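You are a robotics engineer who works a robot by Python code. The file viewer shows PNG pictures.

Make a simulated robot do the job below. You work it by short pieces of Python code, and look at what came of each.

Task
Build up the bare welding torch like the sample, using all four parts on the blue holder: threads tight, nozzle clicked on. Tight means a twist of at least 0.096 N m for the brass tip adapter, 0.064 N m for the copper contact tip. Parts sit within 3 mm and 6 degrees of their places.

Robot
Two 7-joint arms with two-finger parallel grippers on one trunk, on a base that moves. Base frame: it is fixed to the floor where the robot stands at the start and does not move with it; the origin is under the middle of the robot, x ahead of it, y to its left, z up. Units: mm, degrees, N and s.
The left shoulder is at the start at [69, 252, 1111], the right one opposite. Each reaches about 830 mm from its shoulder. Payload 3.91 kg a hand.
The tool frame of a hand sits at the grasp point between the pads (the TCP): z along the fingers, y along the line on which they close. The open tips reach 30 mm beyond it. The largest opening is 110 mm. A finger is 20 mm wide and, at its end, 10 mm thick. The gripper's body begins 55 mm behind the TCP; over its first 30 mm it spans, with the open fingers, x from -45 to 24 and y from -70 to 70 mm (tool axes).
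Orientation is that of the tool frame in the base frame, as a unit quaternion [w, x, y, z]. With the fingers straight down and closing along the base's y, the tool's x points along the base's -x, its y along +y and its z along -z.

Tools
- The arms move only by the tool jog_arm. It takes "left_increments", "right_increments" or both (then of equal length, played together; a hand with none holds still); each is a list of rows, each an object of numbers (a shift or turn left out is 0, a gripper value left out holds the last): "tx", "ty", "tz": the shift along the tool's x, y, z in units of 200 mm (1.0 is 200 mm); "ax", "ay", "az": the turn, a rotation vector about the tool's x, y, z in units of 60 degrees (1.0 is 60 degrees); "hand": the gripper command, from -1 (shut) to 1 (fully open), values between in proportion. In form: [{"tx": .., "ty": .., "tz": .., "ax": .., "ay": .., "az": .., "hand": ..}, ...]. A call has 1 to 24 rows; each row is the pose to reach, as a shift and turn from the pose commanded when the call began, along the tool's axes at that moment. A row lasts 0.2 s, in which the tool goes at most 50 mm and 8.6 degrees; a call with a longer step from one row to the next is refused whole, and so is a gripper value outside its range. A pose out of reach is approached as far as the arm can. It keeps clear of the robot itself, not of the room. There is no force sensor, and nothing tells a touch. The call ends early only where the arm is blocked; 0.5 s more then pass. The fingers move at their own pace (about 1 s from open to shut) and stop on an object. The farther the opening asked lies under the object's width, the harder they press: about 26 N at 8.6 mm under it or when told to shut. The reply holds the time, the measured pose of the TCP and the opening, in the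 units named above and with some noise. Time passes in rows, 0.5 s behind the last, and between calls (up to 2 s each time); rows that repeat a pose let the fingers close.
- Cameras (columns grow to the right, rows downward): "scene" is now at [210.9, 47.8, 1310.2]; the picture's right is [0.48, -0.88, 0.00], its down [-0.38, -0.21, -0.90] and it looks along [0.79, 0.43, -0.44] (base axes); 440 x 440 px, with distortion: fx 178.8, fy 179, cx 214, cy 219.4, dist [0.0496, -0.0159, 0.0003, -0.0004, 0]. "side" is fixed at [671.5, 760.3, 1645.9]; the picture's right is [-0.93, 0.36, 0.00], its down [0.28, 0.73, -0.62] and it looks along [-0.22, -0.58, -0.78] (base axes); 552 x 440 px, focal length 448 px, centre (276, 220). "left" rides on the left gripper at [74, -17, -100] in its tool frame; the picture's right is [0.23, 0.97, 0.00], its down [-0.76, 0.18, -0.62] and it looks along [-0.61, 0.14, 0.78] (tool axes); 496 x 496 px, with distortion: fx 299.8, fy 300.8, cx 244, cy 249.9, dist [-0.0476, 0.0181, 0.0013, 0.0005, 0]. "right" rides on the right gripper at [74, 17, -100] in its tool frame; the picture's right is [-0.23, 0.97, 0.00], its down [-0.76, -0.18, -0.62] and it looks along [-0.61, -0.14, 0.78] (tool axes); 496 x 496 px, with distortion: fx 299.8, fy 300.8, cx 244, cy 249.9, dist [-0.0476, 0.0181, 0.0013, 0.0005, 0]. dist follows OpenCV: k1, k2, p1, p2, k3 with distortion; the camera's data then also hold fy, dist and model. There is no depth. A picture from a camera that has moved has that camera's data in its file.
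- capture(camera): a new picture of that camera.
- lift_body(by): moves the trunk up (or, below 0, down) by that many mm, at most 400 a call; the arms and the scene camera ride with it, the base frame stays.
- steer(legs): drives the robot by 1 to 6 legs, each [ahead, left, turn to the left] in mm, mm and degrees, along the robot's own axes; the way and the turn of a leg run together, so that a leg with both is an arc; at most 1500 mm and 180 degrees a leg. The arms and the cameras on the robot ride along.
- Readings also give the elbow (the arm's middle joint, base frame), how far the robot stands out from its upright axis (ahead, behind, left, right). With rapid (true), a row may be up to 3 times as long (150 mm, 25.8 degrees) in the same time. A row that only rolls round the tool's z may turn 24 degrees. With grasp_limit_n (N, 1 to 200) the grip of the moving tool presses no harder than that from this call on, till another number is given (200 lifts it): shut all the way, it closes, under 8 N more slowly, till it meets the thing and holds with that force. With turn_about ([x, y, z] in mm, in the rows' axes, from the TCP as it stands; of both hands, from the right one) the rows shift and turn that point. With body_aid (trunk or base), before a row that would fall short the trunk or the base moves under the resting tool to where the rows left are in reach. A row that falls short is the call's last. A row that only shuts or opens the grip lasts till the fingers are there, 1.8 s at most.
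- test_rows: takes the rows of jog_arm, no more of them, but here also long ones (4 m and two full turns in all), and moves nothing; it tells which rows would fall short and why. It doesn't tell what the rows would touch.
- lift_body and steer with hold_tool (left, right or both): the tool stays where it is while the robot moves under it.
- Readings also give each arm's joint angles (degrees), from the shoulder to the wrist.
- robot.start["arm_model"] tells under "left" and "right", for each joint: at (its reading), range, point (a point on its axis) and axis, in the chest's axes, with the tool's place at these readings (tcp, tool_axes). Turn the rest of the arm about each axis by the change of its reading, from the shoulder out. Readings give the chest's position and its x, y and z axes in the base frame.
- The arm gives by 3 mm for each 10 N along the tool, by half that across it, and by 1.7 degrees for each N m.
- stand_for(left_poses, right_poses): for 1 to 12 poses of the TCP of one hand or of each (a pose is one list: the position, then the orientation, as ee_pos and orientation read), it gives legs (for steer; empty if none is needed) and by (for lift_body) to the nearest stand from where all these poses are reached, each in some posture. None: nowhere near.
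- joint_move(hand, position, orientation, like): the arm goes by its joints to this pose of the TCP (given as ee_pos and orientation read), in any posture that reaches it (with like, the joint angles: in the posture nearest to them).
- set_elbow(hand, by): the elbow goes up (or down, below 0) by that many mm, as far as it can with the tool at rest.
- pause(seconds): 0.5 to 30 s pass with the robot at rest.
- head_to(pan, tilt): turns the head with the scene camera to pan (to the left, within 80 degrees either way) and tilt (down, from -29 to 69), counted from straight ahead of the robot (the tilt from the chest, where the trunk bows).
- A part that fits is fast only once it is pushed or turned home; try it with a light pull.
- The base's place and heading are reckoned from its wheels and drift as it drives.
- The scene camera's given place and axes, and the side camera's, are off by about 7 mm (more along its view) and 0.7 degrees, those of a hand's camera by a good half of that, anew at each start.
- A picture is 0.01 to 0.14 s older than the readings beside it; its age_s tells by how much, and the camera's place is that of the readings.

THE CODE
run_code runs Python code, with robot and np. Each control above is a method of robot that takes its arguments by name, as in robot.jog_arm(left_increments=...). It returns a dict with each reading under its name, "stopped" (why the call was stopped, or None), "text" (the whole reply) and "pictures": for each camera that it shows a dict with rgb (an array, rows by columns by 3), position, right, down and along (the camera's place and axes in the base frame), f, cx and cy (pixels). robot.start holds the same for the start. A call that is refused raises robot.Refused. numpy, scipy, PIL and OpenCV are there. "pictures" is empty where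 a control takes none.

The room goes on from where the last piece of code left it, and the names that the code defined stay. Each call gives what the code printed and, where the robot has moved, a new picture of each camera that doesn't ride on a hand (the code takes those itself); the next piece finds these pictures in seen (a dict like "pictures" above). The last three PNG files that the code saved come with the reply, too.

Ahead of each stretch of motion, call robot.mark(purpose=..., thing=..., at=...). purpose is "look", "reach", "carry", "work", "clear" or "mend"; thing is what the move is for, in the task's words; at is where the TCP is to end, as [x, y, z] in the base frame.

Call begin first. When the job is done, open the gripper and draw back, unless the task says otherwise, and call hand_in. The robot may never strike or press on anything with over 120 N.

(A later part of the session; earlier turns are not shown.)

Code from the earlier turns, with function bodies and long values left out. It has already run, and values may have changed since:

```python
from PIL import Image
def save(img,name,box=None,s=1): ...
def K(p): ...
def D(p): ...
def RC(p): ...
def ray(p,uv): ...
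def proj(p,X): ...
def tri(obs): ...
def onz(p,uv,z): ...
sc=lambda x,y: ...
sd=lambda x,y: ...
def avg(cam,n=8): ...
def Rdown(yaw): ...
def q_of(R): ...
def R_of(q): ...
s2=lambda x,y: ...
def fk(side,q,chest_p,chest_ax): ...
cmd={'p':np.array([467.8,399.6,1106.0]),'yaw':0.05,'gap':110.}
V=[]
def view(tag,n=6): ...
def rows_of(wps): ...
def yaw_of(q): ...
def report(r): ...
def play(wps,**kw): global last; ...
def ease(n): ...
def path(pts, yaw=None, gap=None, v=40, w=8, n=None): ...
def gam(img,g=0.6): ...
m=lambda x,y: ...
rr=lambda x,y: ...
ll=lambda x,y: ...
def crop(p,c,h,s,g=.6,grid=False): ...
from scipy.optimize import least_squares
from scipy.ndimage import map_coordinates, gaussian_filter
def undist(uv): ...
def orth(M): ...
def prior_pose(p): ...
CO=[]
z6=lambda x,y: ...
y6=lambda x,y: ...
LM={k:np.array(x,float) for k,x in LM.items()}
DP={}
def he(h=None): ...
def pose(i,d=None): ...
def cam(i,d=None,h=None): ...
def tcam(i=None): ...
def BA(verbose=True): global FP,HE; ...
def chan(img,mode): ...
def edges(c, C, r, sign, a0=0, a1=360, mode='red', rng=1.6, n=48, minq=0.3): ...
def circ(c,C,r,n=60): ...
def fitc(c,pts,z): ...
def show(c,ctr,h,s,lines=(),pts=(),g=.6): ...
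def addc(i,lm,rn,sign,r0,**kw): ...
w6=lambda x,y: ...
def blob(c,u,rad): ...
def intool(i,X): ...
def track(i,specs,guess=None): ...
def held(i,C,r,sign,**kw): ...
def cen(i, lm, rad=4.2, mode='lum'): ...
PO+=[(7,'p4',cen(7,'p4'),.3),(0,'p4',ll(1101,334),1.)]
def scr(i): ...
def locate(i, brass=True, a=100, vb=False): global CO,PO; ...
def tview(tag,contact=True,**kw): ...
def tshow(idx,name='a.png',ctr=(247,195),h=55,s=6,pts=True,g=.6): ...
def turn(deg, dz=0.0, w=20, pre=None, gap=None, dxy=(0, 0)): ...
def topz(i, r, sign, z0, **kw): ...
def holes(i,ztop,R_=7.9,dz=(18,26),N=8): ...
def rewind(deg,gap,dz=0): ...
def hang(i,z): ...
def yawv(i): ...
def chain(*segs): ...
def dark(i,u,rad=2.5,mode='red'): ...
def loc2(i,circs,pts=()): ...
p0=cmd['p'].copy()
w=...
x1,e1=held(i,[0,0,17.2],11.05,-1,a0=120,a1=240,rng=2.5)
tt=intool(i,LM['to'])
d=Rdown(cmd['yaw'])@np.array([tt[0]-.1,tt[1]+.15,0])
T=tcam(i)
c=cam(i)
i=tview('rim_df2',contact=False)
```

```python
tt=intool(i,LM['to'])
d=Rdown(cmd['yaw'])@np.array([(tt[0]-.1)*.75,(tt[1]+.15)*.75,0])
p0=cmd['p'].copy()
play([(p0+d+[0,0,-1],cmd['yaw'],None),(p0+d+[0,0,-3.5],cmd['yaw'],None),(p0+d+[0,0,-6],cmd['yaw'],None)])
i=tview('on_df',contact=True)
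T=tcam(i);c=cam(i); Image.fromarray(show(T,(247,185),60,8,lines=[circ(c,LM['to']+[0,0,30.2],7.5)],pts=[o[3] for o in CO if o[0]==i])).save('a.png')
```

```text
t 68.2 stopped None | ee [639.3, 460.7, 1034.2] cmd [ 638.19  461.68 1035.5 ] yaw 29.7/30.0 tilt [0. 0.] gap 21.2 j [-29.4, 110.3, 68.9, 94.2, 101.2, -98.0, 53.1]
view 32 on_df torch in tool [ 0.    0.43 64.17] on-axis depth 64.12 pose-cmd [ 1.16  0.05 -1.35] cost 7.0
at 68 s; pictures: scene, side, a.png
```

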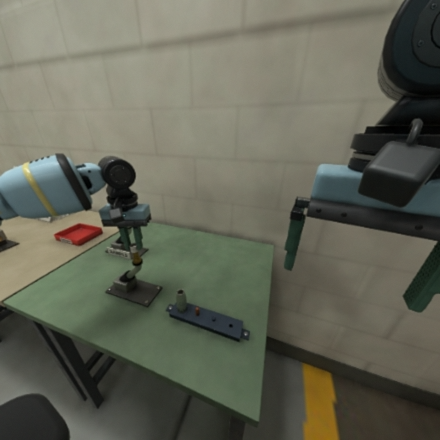

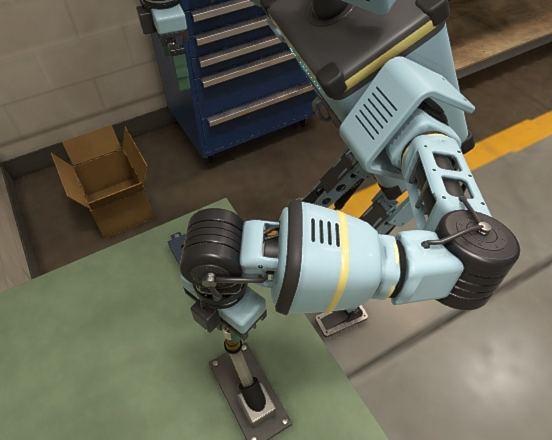

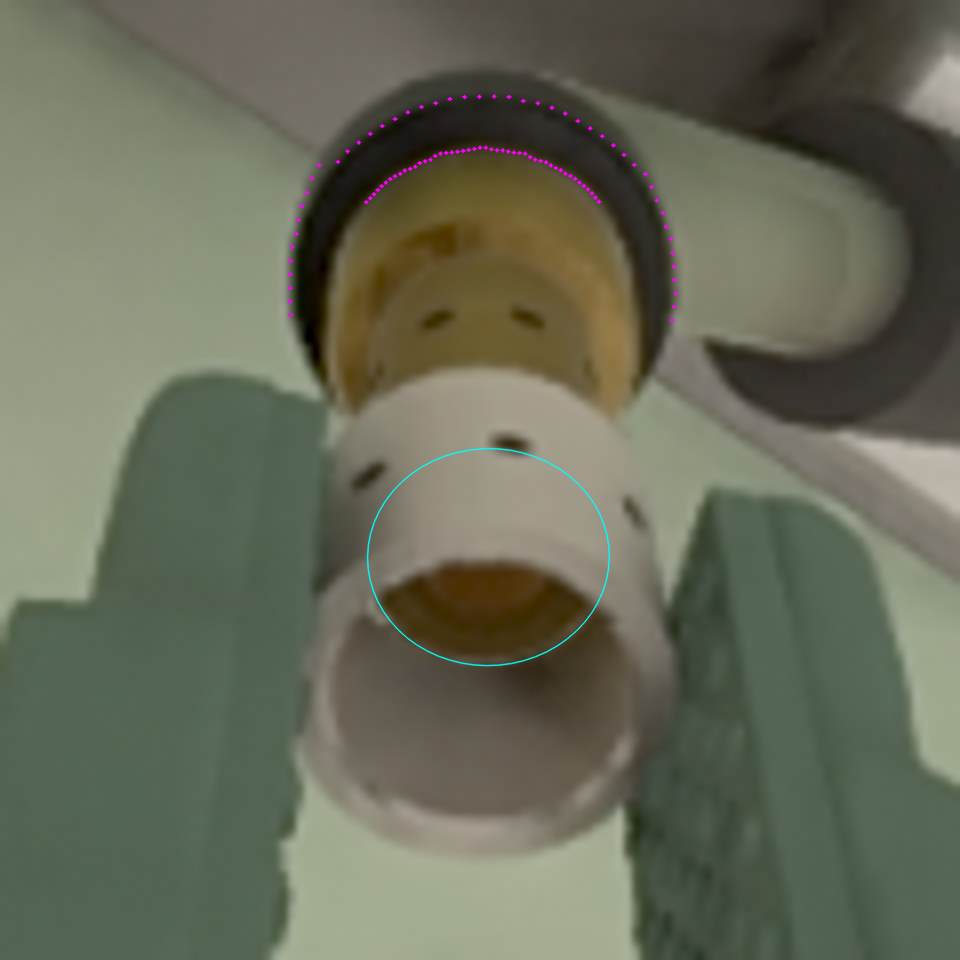

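```python
d=Rdown(cmd['yaw'])@np.array([0,.4,0])
play(path([cmd['p']+d+[0,0,-3],cmd['p']+d+[0,0,-27.5]],v=6))
i=tview('down_df',contact=True)
T=tcam(i);c=cam(i); Image.fromarray(show(T,(247,195),60,8,lines=[circ(c,LM['to']+[0,0,30.2],7.3),circ(T,[0,0,17.2],11.05)],pts=[o[3] for o in CO if o[0]==i])).save('a.png')
```

```text
t 69.9 stopped None | ee [638.5, 462.2, 1008.0] cmd [ 637.99  462.02 1008.  ] yaw 29.8/30.0 tilt [0. 0.] gap 21.2 j [-31.2, 109.3, 67.1, 95.7, 100.0, -94.5, 53.2]
view 33 down_df torch in tool [ 0.03 -0.12 37.31] on-axis depth 37.33 pose-cmd [ 1.14  0.21 -0.71] cost 6.0
at 70 s; pictures: scene, side, a.png
```

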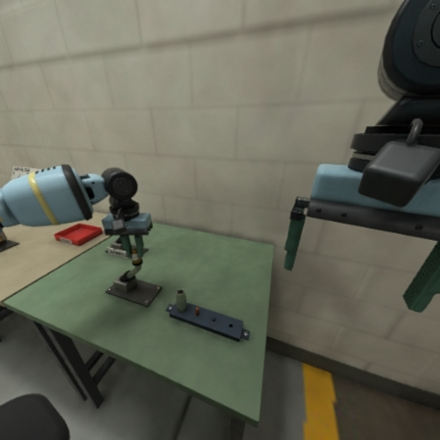

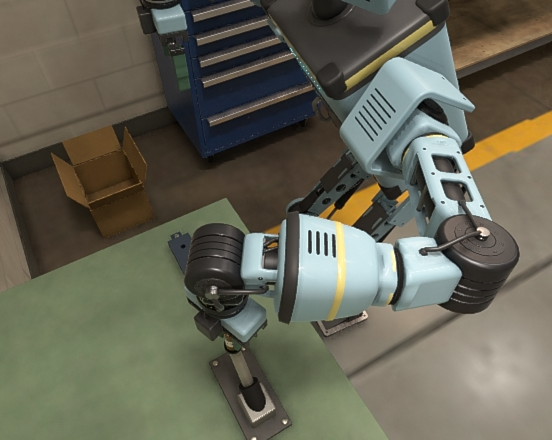

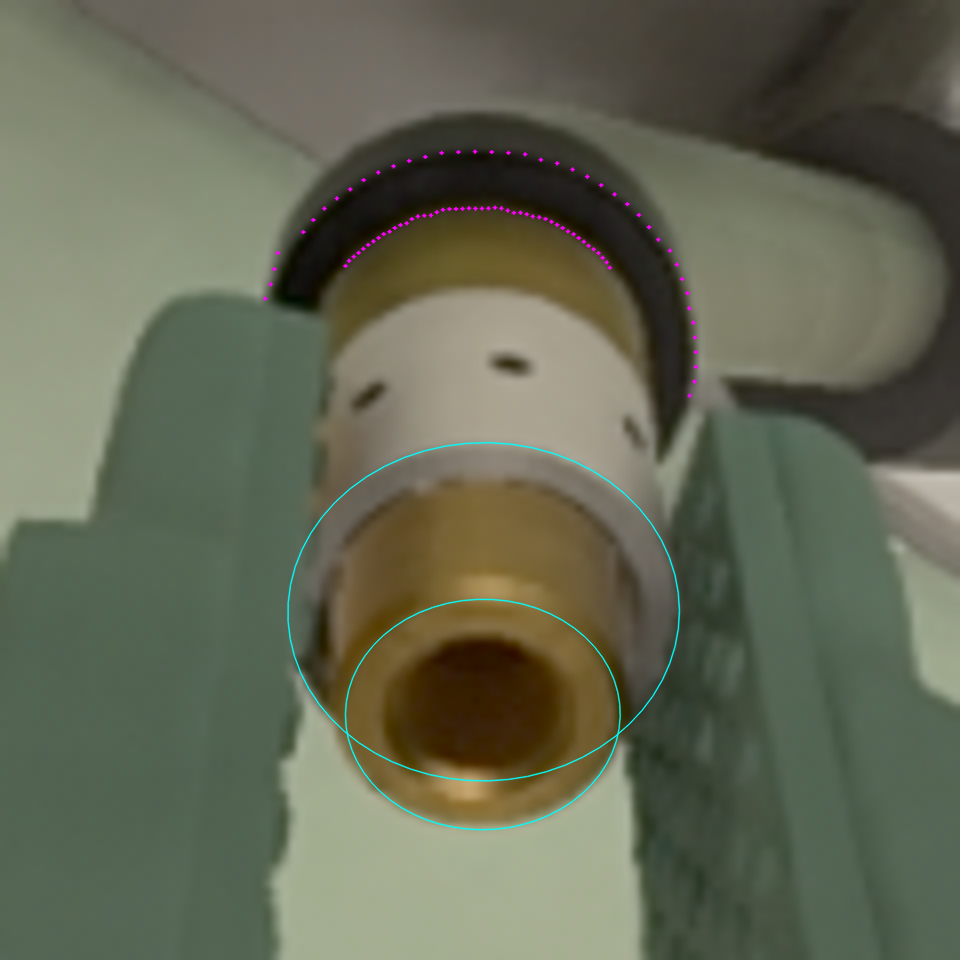

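```python
robot.mark(purpose='work',thing='white diffuser',at=[638,462,1005])
play(path([cmd['p']+[0,0,-3.5]],v=2.5))
i=tview('press_df',contact=True)
tshow([33,i],s=7)
```

```text
t 70.5 stopped None | ee [638.6, 462.2, 1007.8] cmd [ 637.99  462.02 1004.5 ] yaw 29.8/30.0 tilt [0. 0.] gap 21.2 j [-31.2, 109.3, 67.1, 95.7, 99.9, -94.3, 53.2]
view 34 press_df torch in tool [ 0.16 -0.02 37.17] on-axis depth 37.50 pose-cmd [1.24 0.17 2.65] cost 6.5
at 71 s; pictures: scene, side, a.png
```

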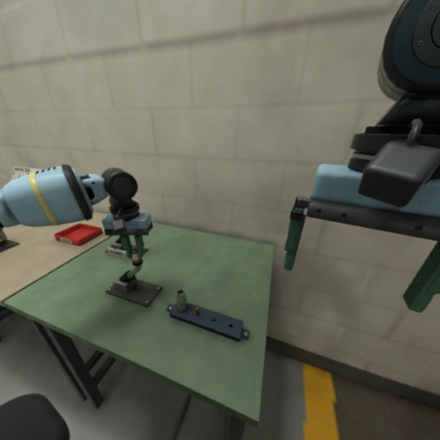

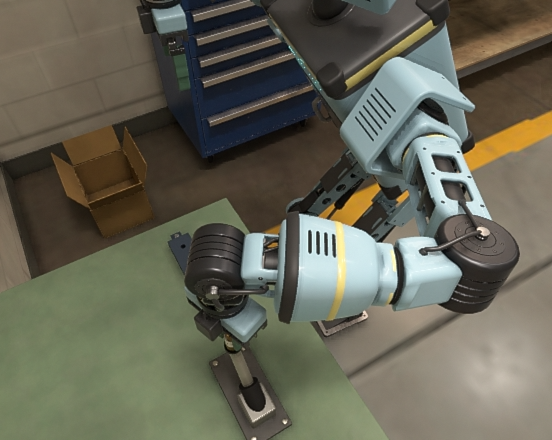

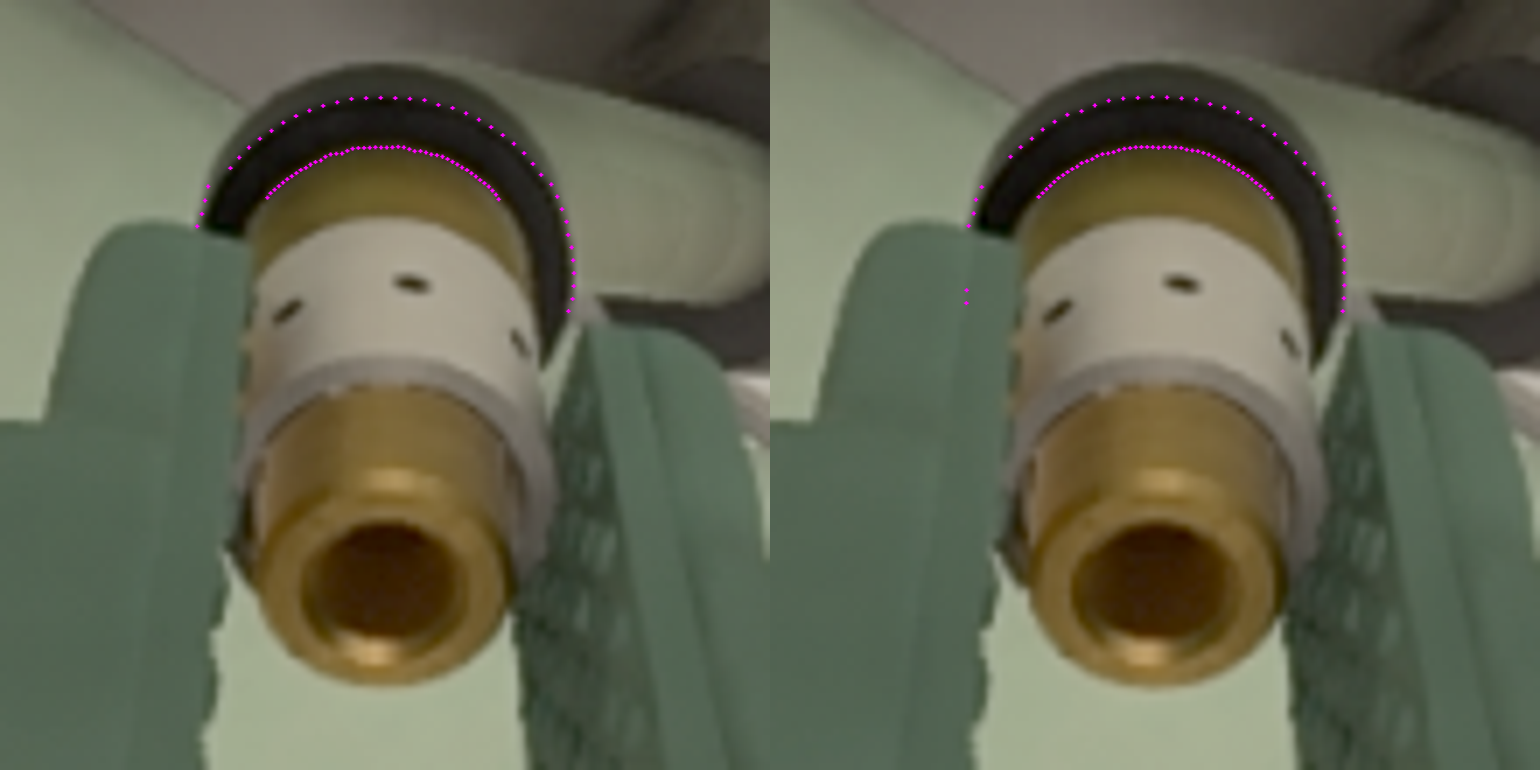

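```python
robot.mark(purpose='clear',thing='white diffuser',at=[638,462,1045])
p0=cmd['p']+[0,0,3]
play([(p0,cmd['yaw'],32),(p0+[0,0,1],cmd['yaw'],32),(p0+[0,0,14],cmd['yaw'],32),(p0+[0,0,38],cmd['yaw'],32)],grasp_limit_n=200)
ic=tview('after_df',contact=False)
robot.mark(purpose='reach',thing='copper contact tip',at=[651.6,256.5,872])
play(path([[642,400,1048],[651.2,256.3,985],[651.2,256.3,905]],yaw=92,gap=24,v=45))
p=view('pre_tp'); i=len(V)-1; c=cam(i); print(i)
Image.fromarray(np.hstack([show(cam(ic),(247,170),50,8),show(c,(245,160),133,3,lines=[circ(c,LM['tp'],3),circ(c,LM['nz'],11),circ(c,LM['sR'],4.7)])[:798,:798].repeat(1,0)[np.r_[0:798,797,797]]])).save('a.png')
```

```text
t 71.8 stopped None | ee [638.4, 462.9, 1044.1] cmd [ 637.99  462.02 1045.5 ] yaw 29.8/30.0 tilt [0. 0.] gap 32.1 j [-29.8, 110.2, 71.0, 93.8, 101.1, -99.7, 53.0]
view 35 after_df torch in tool [-0.39 -0.65 74.58] on-axis depth 73.50 pose-cmd [ 0.36  0.43 -0.94] cost 6.6
t 74.3 stopped None | ee [653.0, 256.1, 902.0] cmd [651.2 256.3 905. ] yaw 91.8/92.0 tilt [ 0.08 -0.08] gap 24.0 j [-44.5, 131.9, 64.1, 106.6, 97.1, -74.3, 146.8]
36
at 74 s; pictures: scene, side, a.png
```

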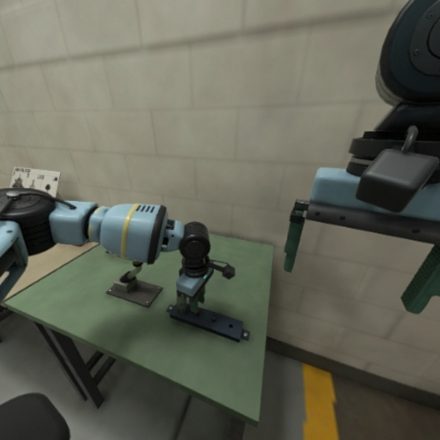

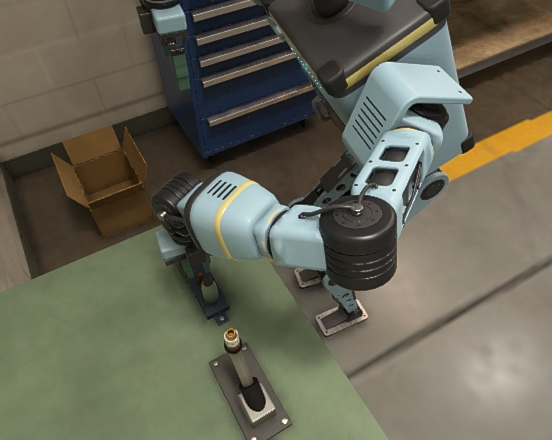

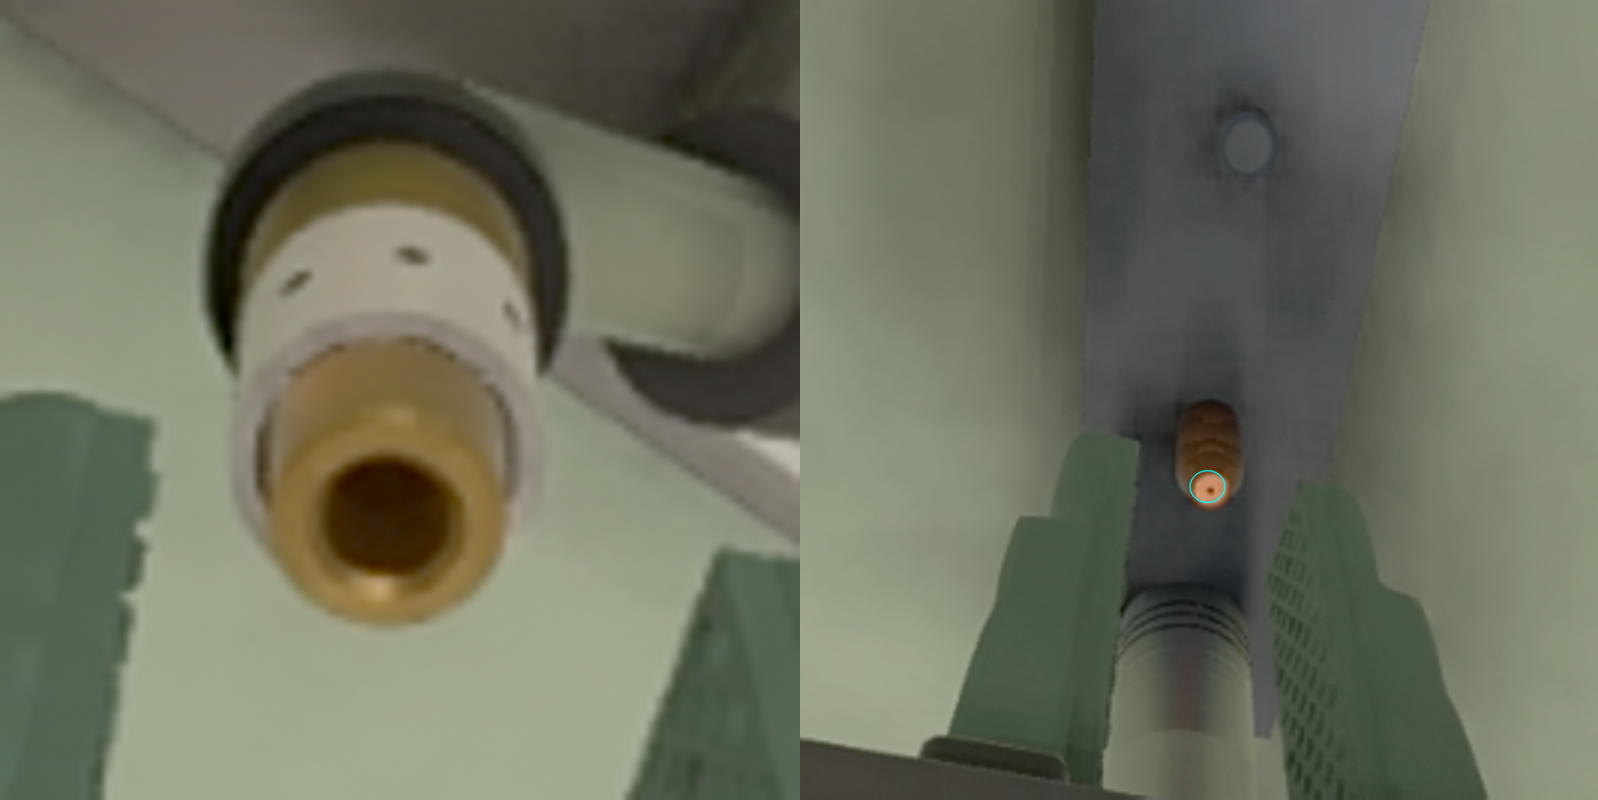

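```python
def locp(i,obs):
    tc,Rc=he(); pu=[undist(u)[0] for lm,u in obs]
    def res(d):
        t,R=pose(i,d); t=t+R@tc; M=Rc@R.T; out=[d/np.array([.6,.6,.6,.06,.06,.06])]
        for (lm,_),u in zip(obs,pu):
            X=M@(LM[lm]-t); out.append((X[:2]/X[2]-u)*300/.2)
        return np.concatenate(out)
    DP[i]=least_squares(res,np.zeros(6)).x; print('pose-cmd',pose(i)[0]-V[i]['cp'])
u=dark(36,(112+(1210-800)/3-.5,27+490/3-.5),3.2); print(u)
locp(36,[('tp',u)]); PO.append((36,'tp',u,.25))
tt=intool(36,LM['tp']); print(tt)
d=Rdown(cmd['yaw'])@np.array([tt[0],tt[1],0])
play(path([cmd['p']+d+[0,0,-10],cmd['p']+d+[0,0,-(tt[2]-10.3)]],v=16,gap=20))
view('at_tp'); i=len(V)-1
u=dark(i,proj(cam(i),LM['tp'])[0],4.5); u=dark(i,u,3.5); locp(i,[('tp',u)]); PO.append((i,'tp',u,.25))
tt=intool(i,LM['tp']); print(tt)
c=cam(i); Image.fromarray(show(c,(247,195),50,10,pts=[u],lines=[circ(c,LM['tp']-[0,0,26],5.8),circ(c,LM['tp']-[0,0,7],5.8)])).save('a.png')
```

```text
[248.33 190.05]
pose-cmd [ 1.59 -0.8  -2.27]
[-1.04  1.17 41.04]
t 75.1 stopped None | ee [651.1, 258.0, 873.0] cmd [649.99 257.3  874.26] yaw 91.8/92.0 tilt [ 0.08 -0.08] gap 20.1 j [-46.9, 132.2, 62.1, 106.6, 94.6, -71.0, 147.5]
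pose-cmd [ 0.07 -0.17 -0.64]
[ 0.73 -1.52 11.94]
at 75 s; pictures: scene, side, a.png
```

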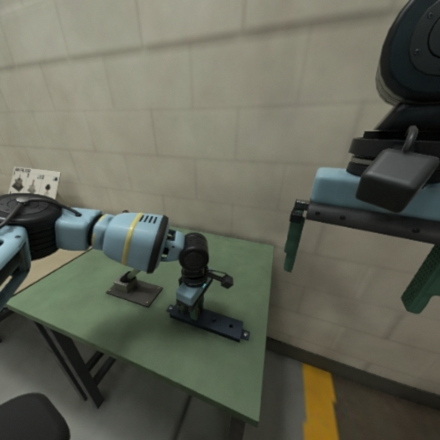

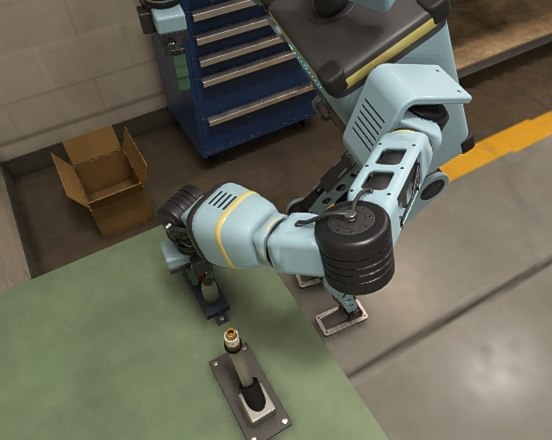

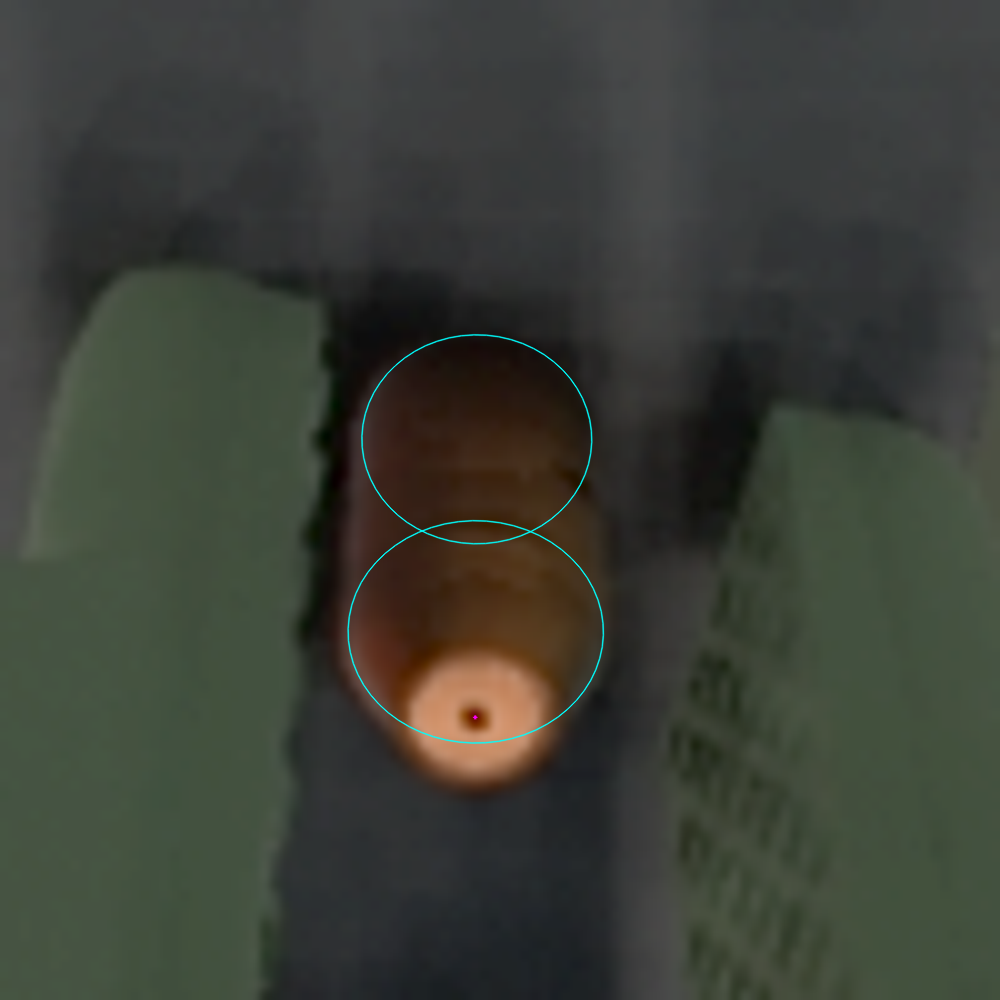

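```python
d=Rdown(cmd['yaw'])@np.array([tt[0]*.9,tt[1]*.9,0])
play(path([cmd['p']+d+[0,0,-1.3]],n=2,gap=17))
view('at_tp2'); i=len(V)-1
u=dark(i,proj(cam(i),LM['tp'])[0],4.5); u=dark(i,u,3.5); locp(i,[('tp',u)]); PO.append((i,'tp',u,.25))
tt=intool(i,LM['tp']); print(tt)
c=cam(i); Image.fromarray(show(c,(247,160),100,5,pts=[u],g=.45)).save('a.png')
```

```text
t 75.9 stopped None | ee [651.5, 257.7, 871.2] cmd [651.38 256.69 872.96] yaw 91.8/92.0 tilt [ 0.08 -0.08] gap 16.8 j [-47.0, 132.4, 62.1, 106.2, 94.6, -70.9, 147.4]
pose-cmd [-0.07  0.5  -1.02]
[ 0.74 -0.29 10.25]
at 76 s; pictures: scene, side, a.png
```

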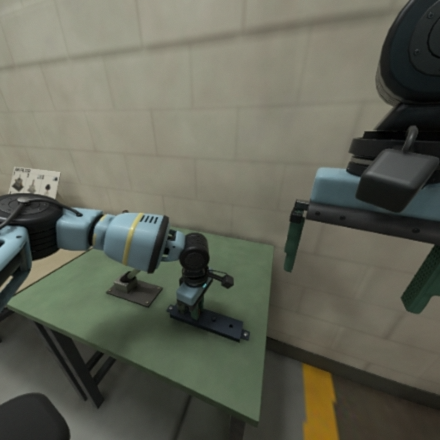

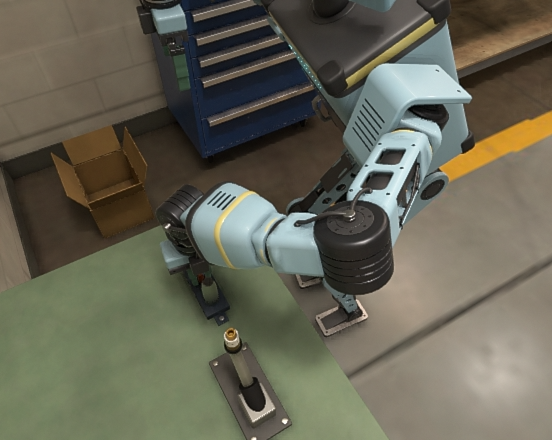

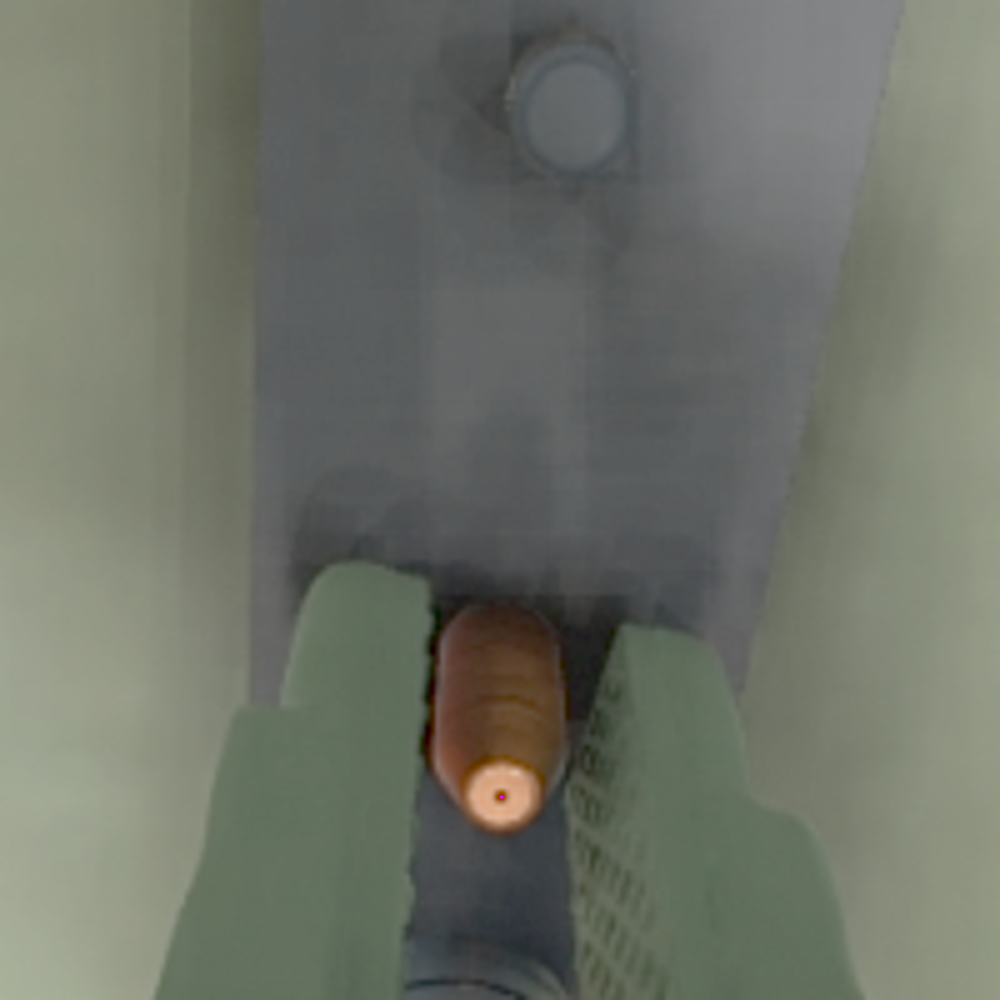

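```python
d=Rdown(cmd['yaw'])@np.array([.6,-.2,0])
play([(cmd['p']+d,cmd['yaw'],None),(cmd['p']+d,cmd['yaw'],0)])
view('grip_tp'); i=len(V)-1; ig=i
u=dark(i,proj(cam(i),LM['tp'])[0],4.5); u=dark(i,u,3.5); locp(i,[('tp',u)])
print(u,intool(i,LM['tp']))
T=tcam(i); Image.fromarray(show(T,(247,195),50,10,pts=[u],g=.45,lines=[circ(T,[0,0,36.3],6)])).save('a.png')
```

```text
t 76.6 stopped None | ee [652.4, 255.9, 872.2] cmd [651.6  256.09 872.96] yaw 91.8/92.0 tilt [ 0.08 -0.08] gap 10.6 j [-47.1, 132.6, 62.1, 106.1, 94.7, -70.8, 147.4]
pose-cmd [ 0.07 -0.17 -0.38]
[246.73 220.57] [-0.54  0.03 10.89]
at 77 s; pictures: scene, side, a.png
```

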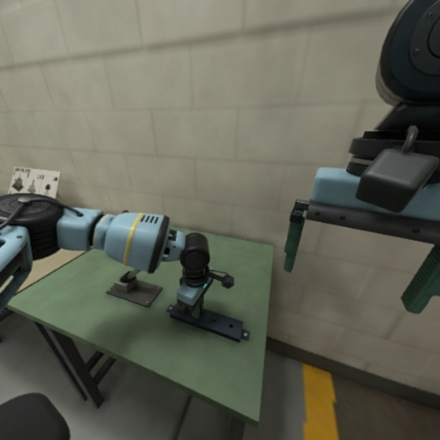

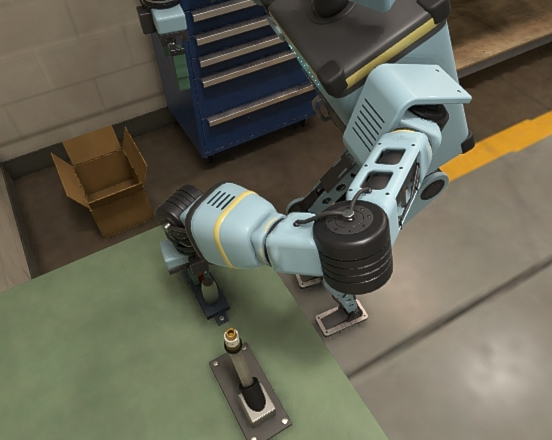

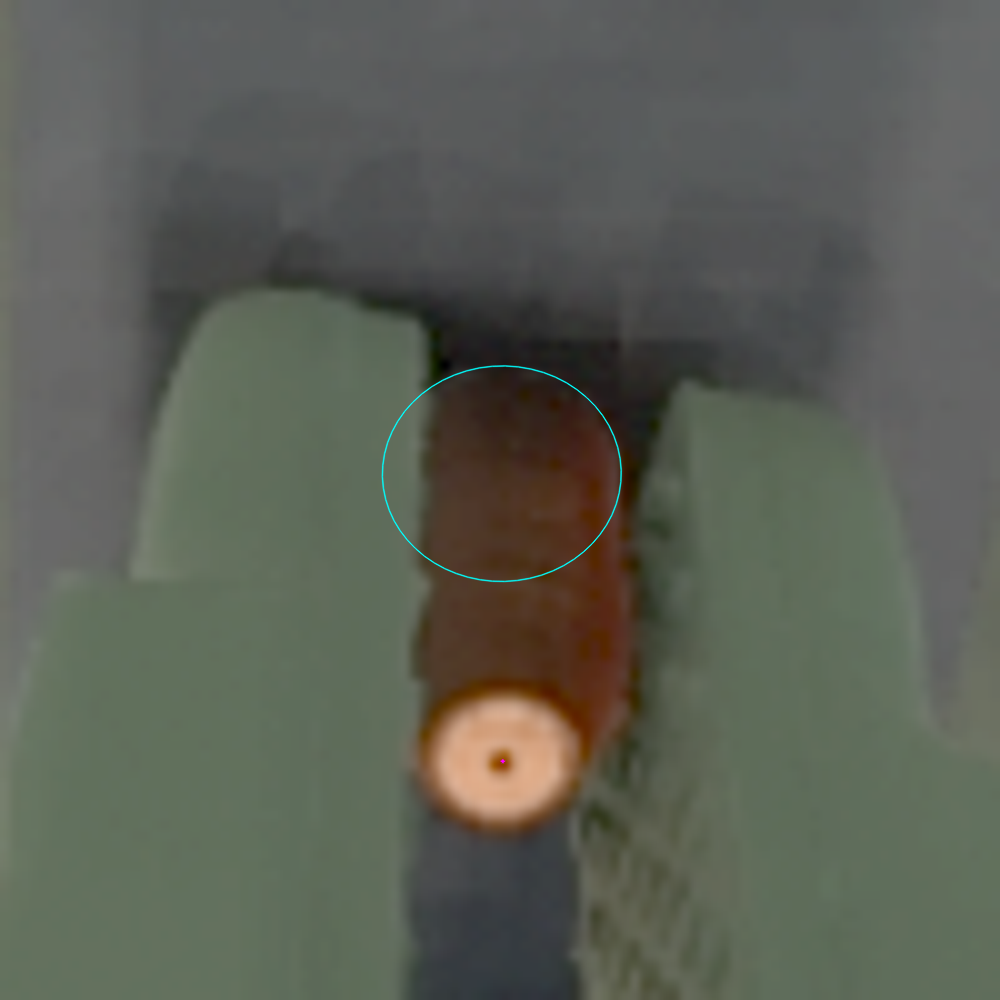

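```python
robot.mark(purpose='carry',thing='copper contact tip',at=[639.2,462.1,1040])
p0=cmd['p'].copy()
w=chain(lambda:[(p0+[0,0,h],cmd['yaw'],None) for h in(4,14,32)],
        lambda:path([p0+[0,0,125],[644,370,1075],[638.3,461.9,1075],[638.3,461.9,1062]],yaw=138,v=42)[1:])
play(w)
i=tview('hover_tp',contact=False)
print(dark(i,(246.7,220.5),3.5))
T=tcam(i);c=cam(i); Image.fromarray(show(T,(247,175),60,8,lines=[circ(c,LM['to']+[0,0,30.2],5.2)],pts=[o[3] for o in CO if o[0]==i])).save('a.png')
```

```text
t 79.5 stopped None | ee [639.1, 460.4, 1061.9] cmd [ 638.3  461.9 1062. ] yaw 138.1/138.0 tilt [0.02 0.36] gap 10.6 j [-22.1, 112.4, 63.3, 92.3, 104.2, -99.3, 160.5]
view 40 hover_tp torch in tool [-0.39 -0.25 91.81] on-axis depth 91.02 pose-cmd [ 0.95 -0.67 -0.22] cost 6.5
[245.21 219.01]
at 79 s; pictures: scene, side, a.png
```

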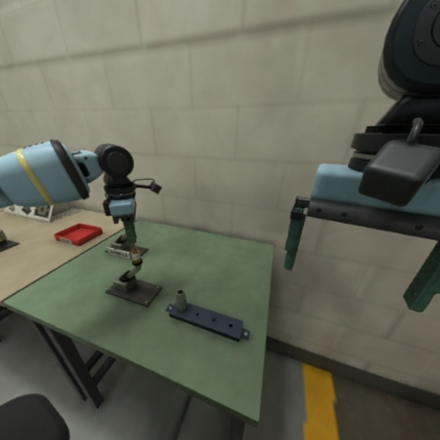

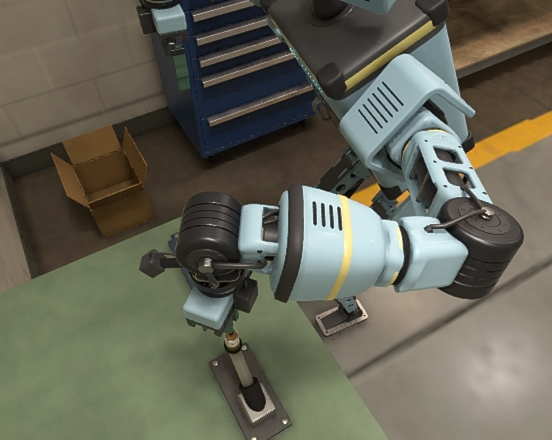

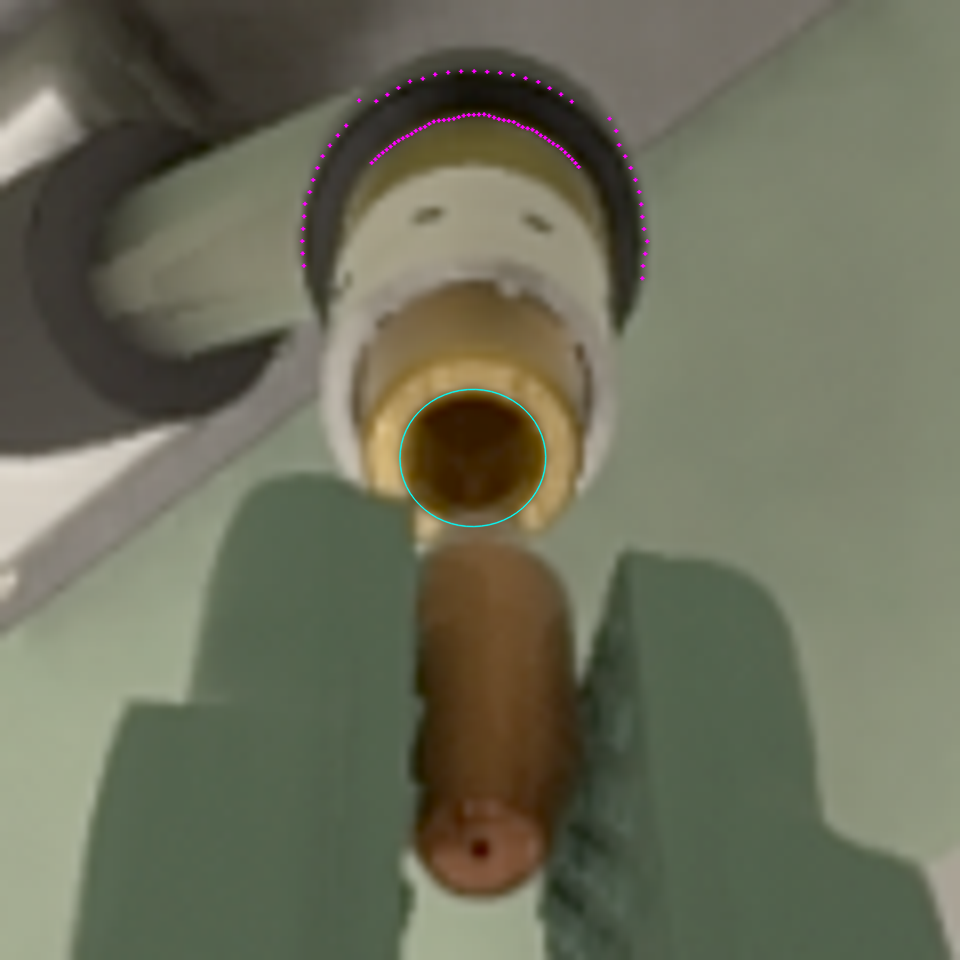

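```python
LM['am']=LM['to']+[0,0,30.2]
print(topz(40,5.2,1,1000.2,a0=-130,a1=130)); print(intool(40,LM['am']))
T=tcam(40)
im1=show(T,(247,200),35,12,lines=[circ(T,[-.4,0,36.5],6),circ(T,[-.4,0,44.5],3.7),circ(T,[-.4,0,10.6],3.3)],g=.5)
im2=show(T,(247,200),35,12,g=.5)
Image.fromarray(np.hstack([im1,im2])).save('a.png')
```

```text
(array([ 639.16,  462.11, 1000.35]), np.float64(5.195365597095211))
[-0.48 -0.36 61.61]
at 79 s; pictures: a.png
```

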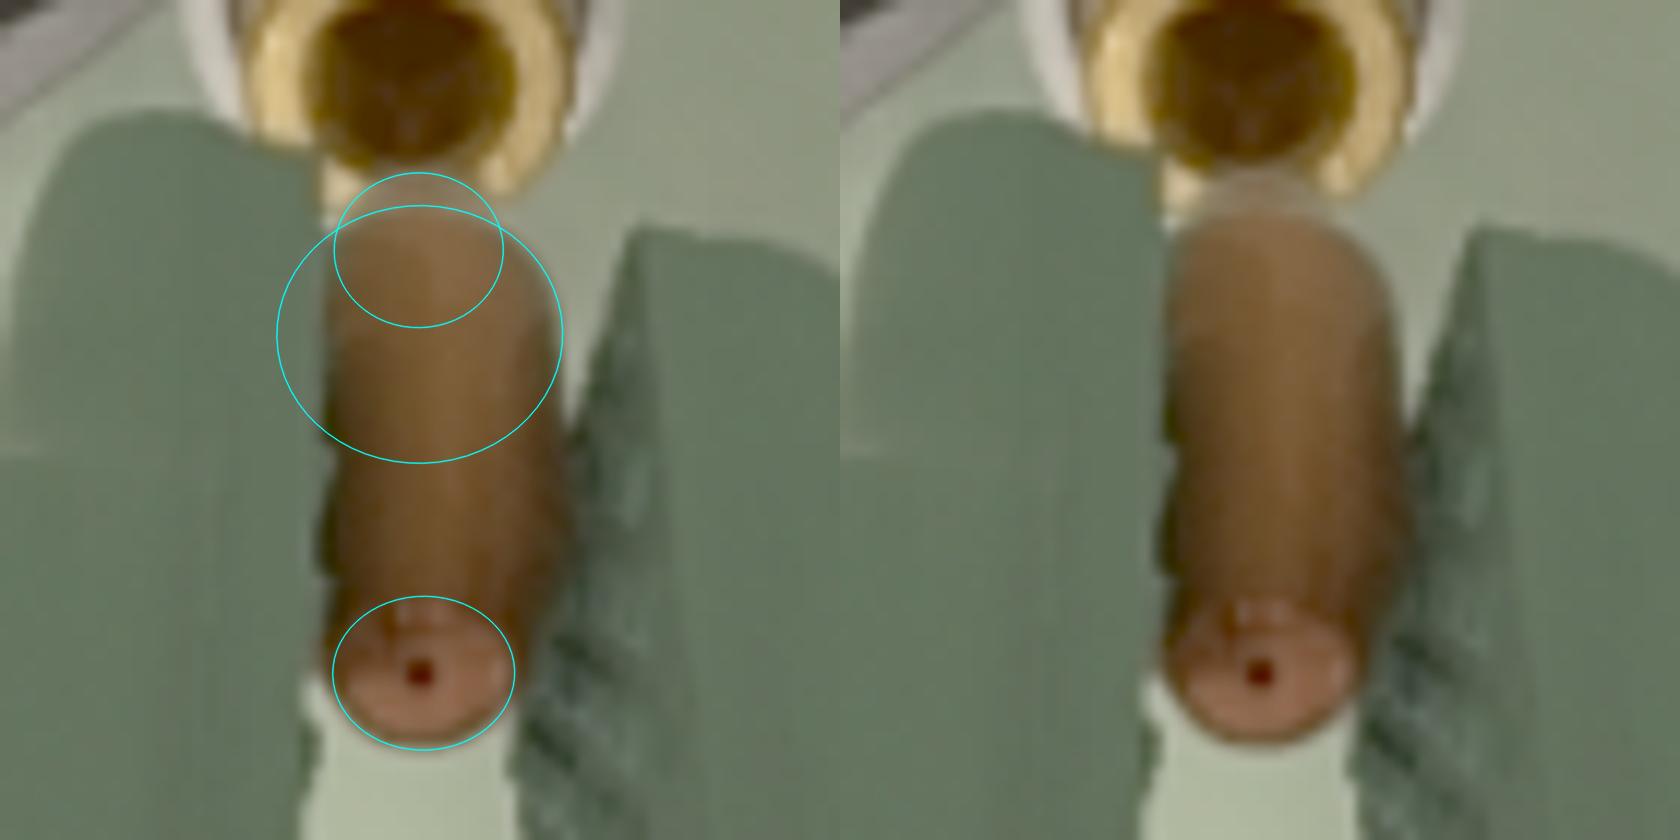

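```python
play(path([cmd['p']+[0,-.2,-12.7]],v=6))
i=tview('low_tp',contact=False); print(intool(i,LM['am']))
T=tcam(i);c=cam(i); Image.fromarray(show(T,(247,185),50,9,lines=[circ(c,LM['am'],5.2)],pts=[o[3] for o in CO if o[0]==i])).save('a.png')
```

```text
t 80.6 stopped None | ee [639.8, 461.2, 1047.4] cmd [ 638.3  461.7 1049.3] yaw 138.1/138.0 tilt [-0.07  0.15] gap 10.6 j [-22.9, 111.8, 62.5, 93.3, 103.8, -97.6, 160.7]
view 41 low_tp torch in tool [-0.64 -0.59 79.01] on-axis depth 77.54 pose-cmd [ 0.94 -0.6  -0.32] cost 2.6
[-0.67 -0.63 48.81]
at 81 s; pictures: scene, side, a.png
```

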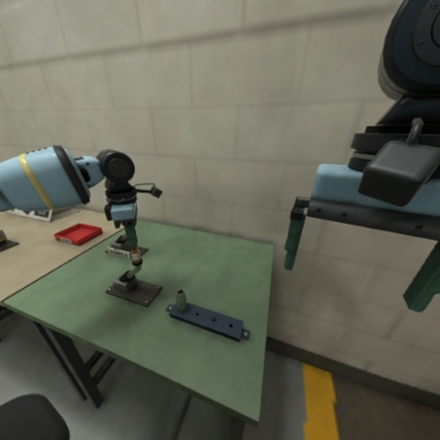

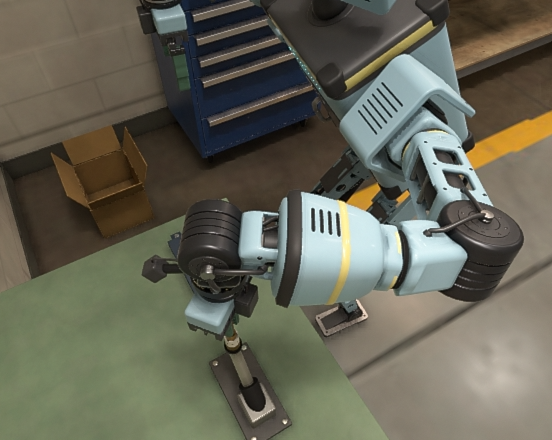

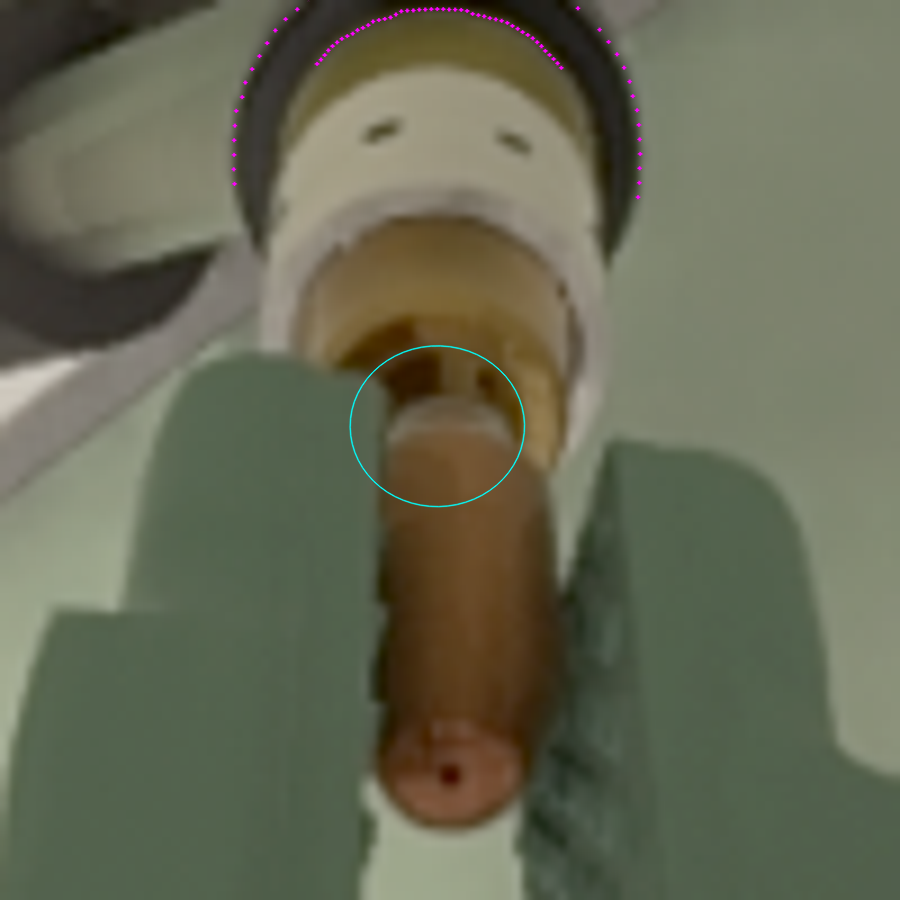

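```python
d=Rdown(cmd['yaw'])@np.array([-.2,-.45,0]); p0=cmd['p'].copy()
play([(p0+d+[0,0,-h],cmd['yaw'],None) for h in(1.2,3.5,6,8)])
i=tview('in_tp'); print(intool(i,LM['am']), dark(i,(246.5,220.5),3.2))
tshow([41,i],ctr=(247,185),h=50,s=8)
```

```text
t 81.7 stopped None | ee [641.4, 462.1, 1041.0] cmd [ 638.45  462.17 1041.3 ] yaw 138.1/138.0 tilt [-0.07  0.15] gap 10.6 j [-23.4, 111.4, 62.0, 93.8, 103.3, -96.6, 160.7]
view 42 in_tp torch in tool [-0.22 -0.   70.86] on-axis depth 70.57 pose-cmd [ 0.91 -0.36 -0.46] cost 3.7
[-0.28 -0.04 40.66] [245.75 219.4 ]
at 82 s; pictures: scene, side, a.png
```

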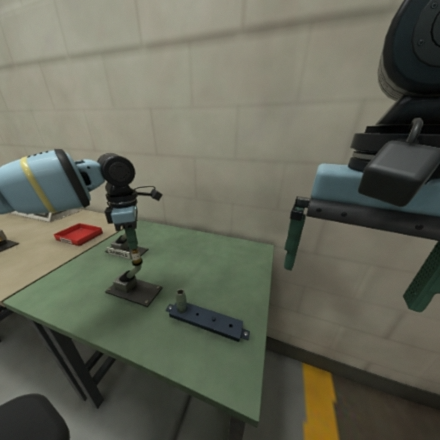

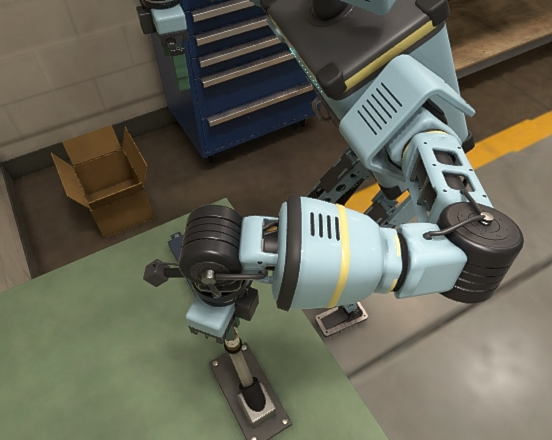

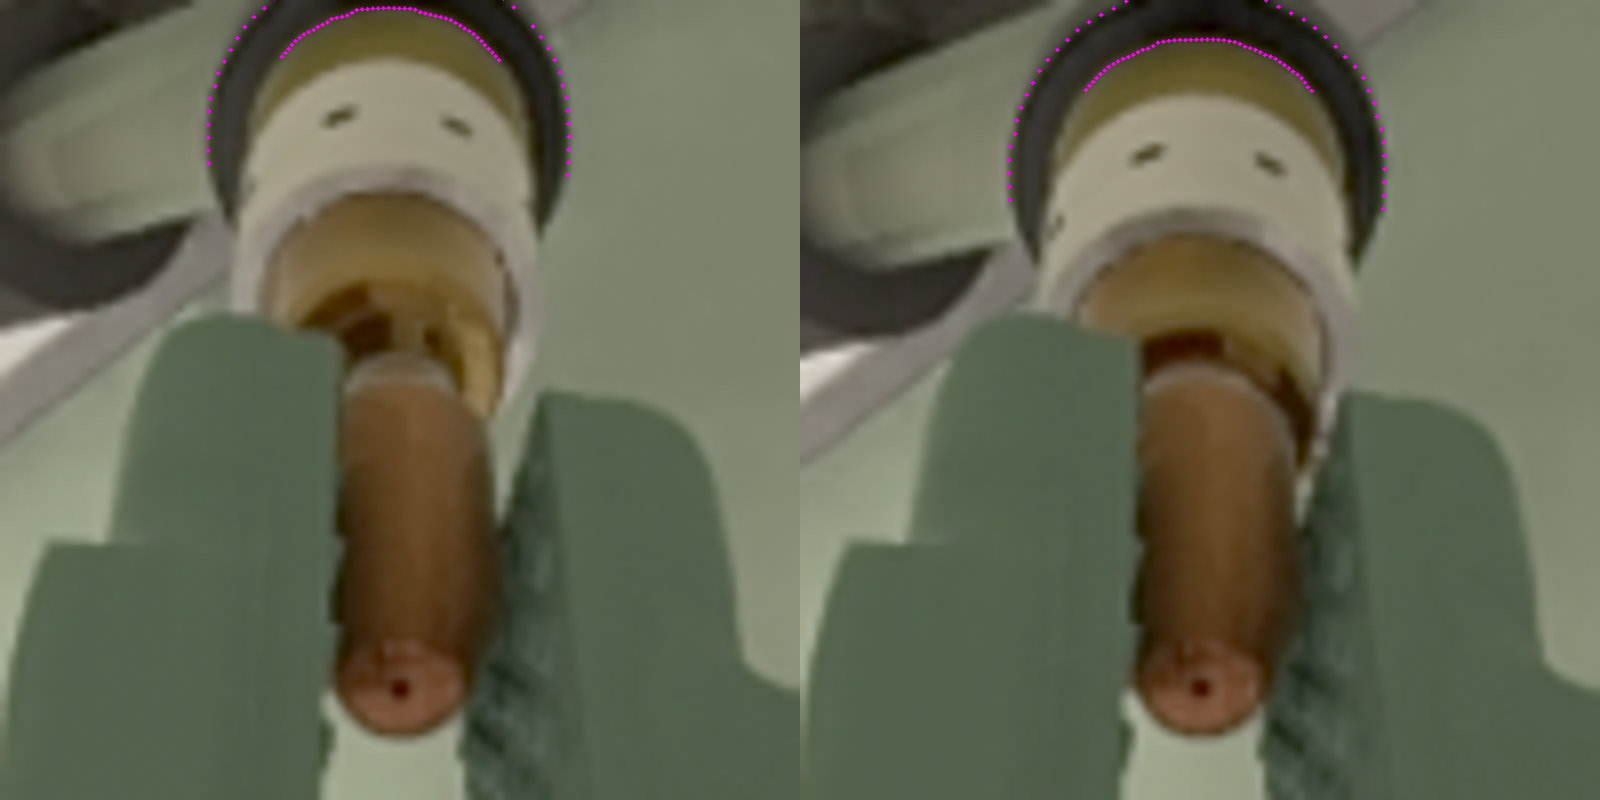

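```python
def tiphole(i,u0):
    I=chan(V[i]['rgb'],'lum'); G=gaussian_filter(I,.8)-gaussian_filter(I,2.0)
    xs=np.arange(-3,3.01,.05); xx,yy=np.meshgrid(u0[0]+xs,u0[1]+xs); g=map_coordinates(G,[yy,xx],order=3)
    k=np.unravel_index(g.argmin(),g.shape); return np.array([xx[k],yy[k]])
def tipz(i,z0):
    c=cam(i); u=tiphole(i,proj(c,np.r_[LM['to'][:2],z0])[0]); o,dv=ray(c,u)
    s=((LM['to'][:2]-o[:2])@dv[:2])/(dv[:2]@dv[:2]); X=o+s*dv; return X,u
def yerr(i): return (yawv(i)-V[i]['cyaw']+180)%360-180
print(tipz(42,1030))
robot.mark(purpose='work',thing='copper contact tip',at=[638.4,462.2,1037])
play(turn(325,dz=-.8,pre=-2.4,w=22))
i=tview('tp1'); print(tipz(i,1029.5),'yaw lag %.2f'%yerr(i))
tshow([42,i],ctr=(247,185),h=50,s=8)
```

```text
(array([ 639.17,  462.13, 1030.36]), array([246.58, 220.64]))
t 85.7 stopped None | ee [639.1, 461.6, 1039.7] cmd [ 638.45  462.17 1038.1 ] yaw 173.0/-187.0 tilt [0.01 0.11] gap 10.6 j [-33.3, 110.0, 74.2, 93.8, 99.9, -99.8, -163.6]
view 43 tp1 torch in tool [-0.24 -0.05 69.89] on-axis depth 69.43 pose-cmd [ 0.85 -0.28  1.77] cost 3.1
(array([ 639.17,  462.05, 1029.62]), array([246.64, 220.6 ])) yaw lag -0.06
at 86 s; pictures: scene, side, a.png
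```

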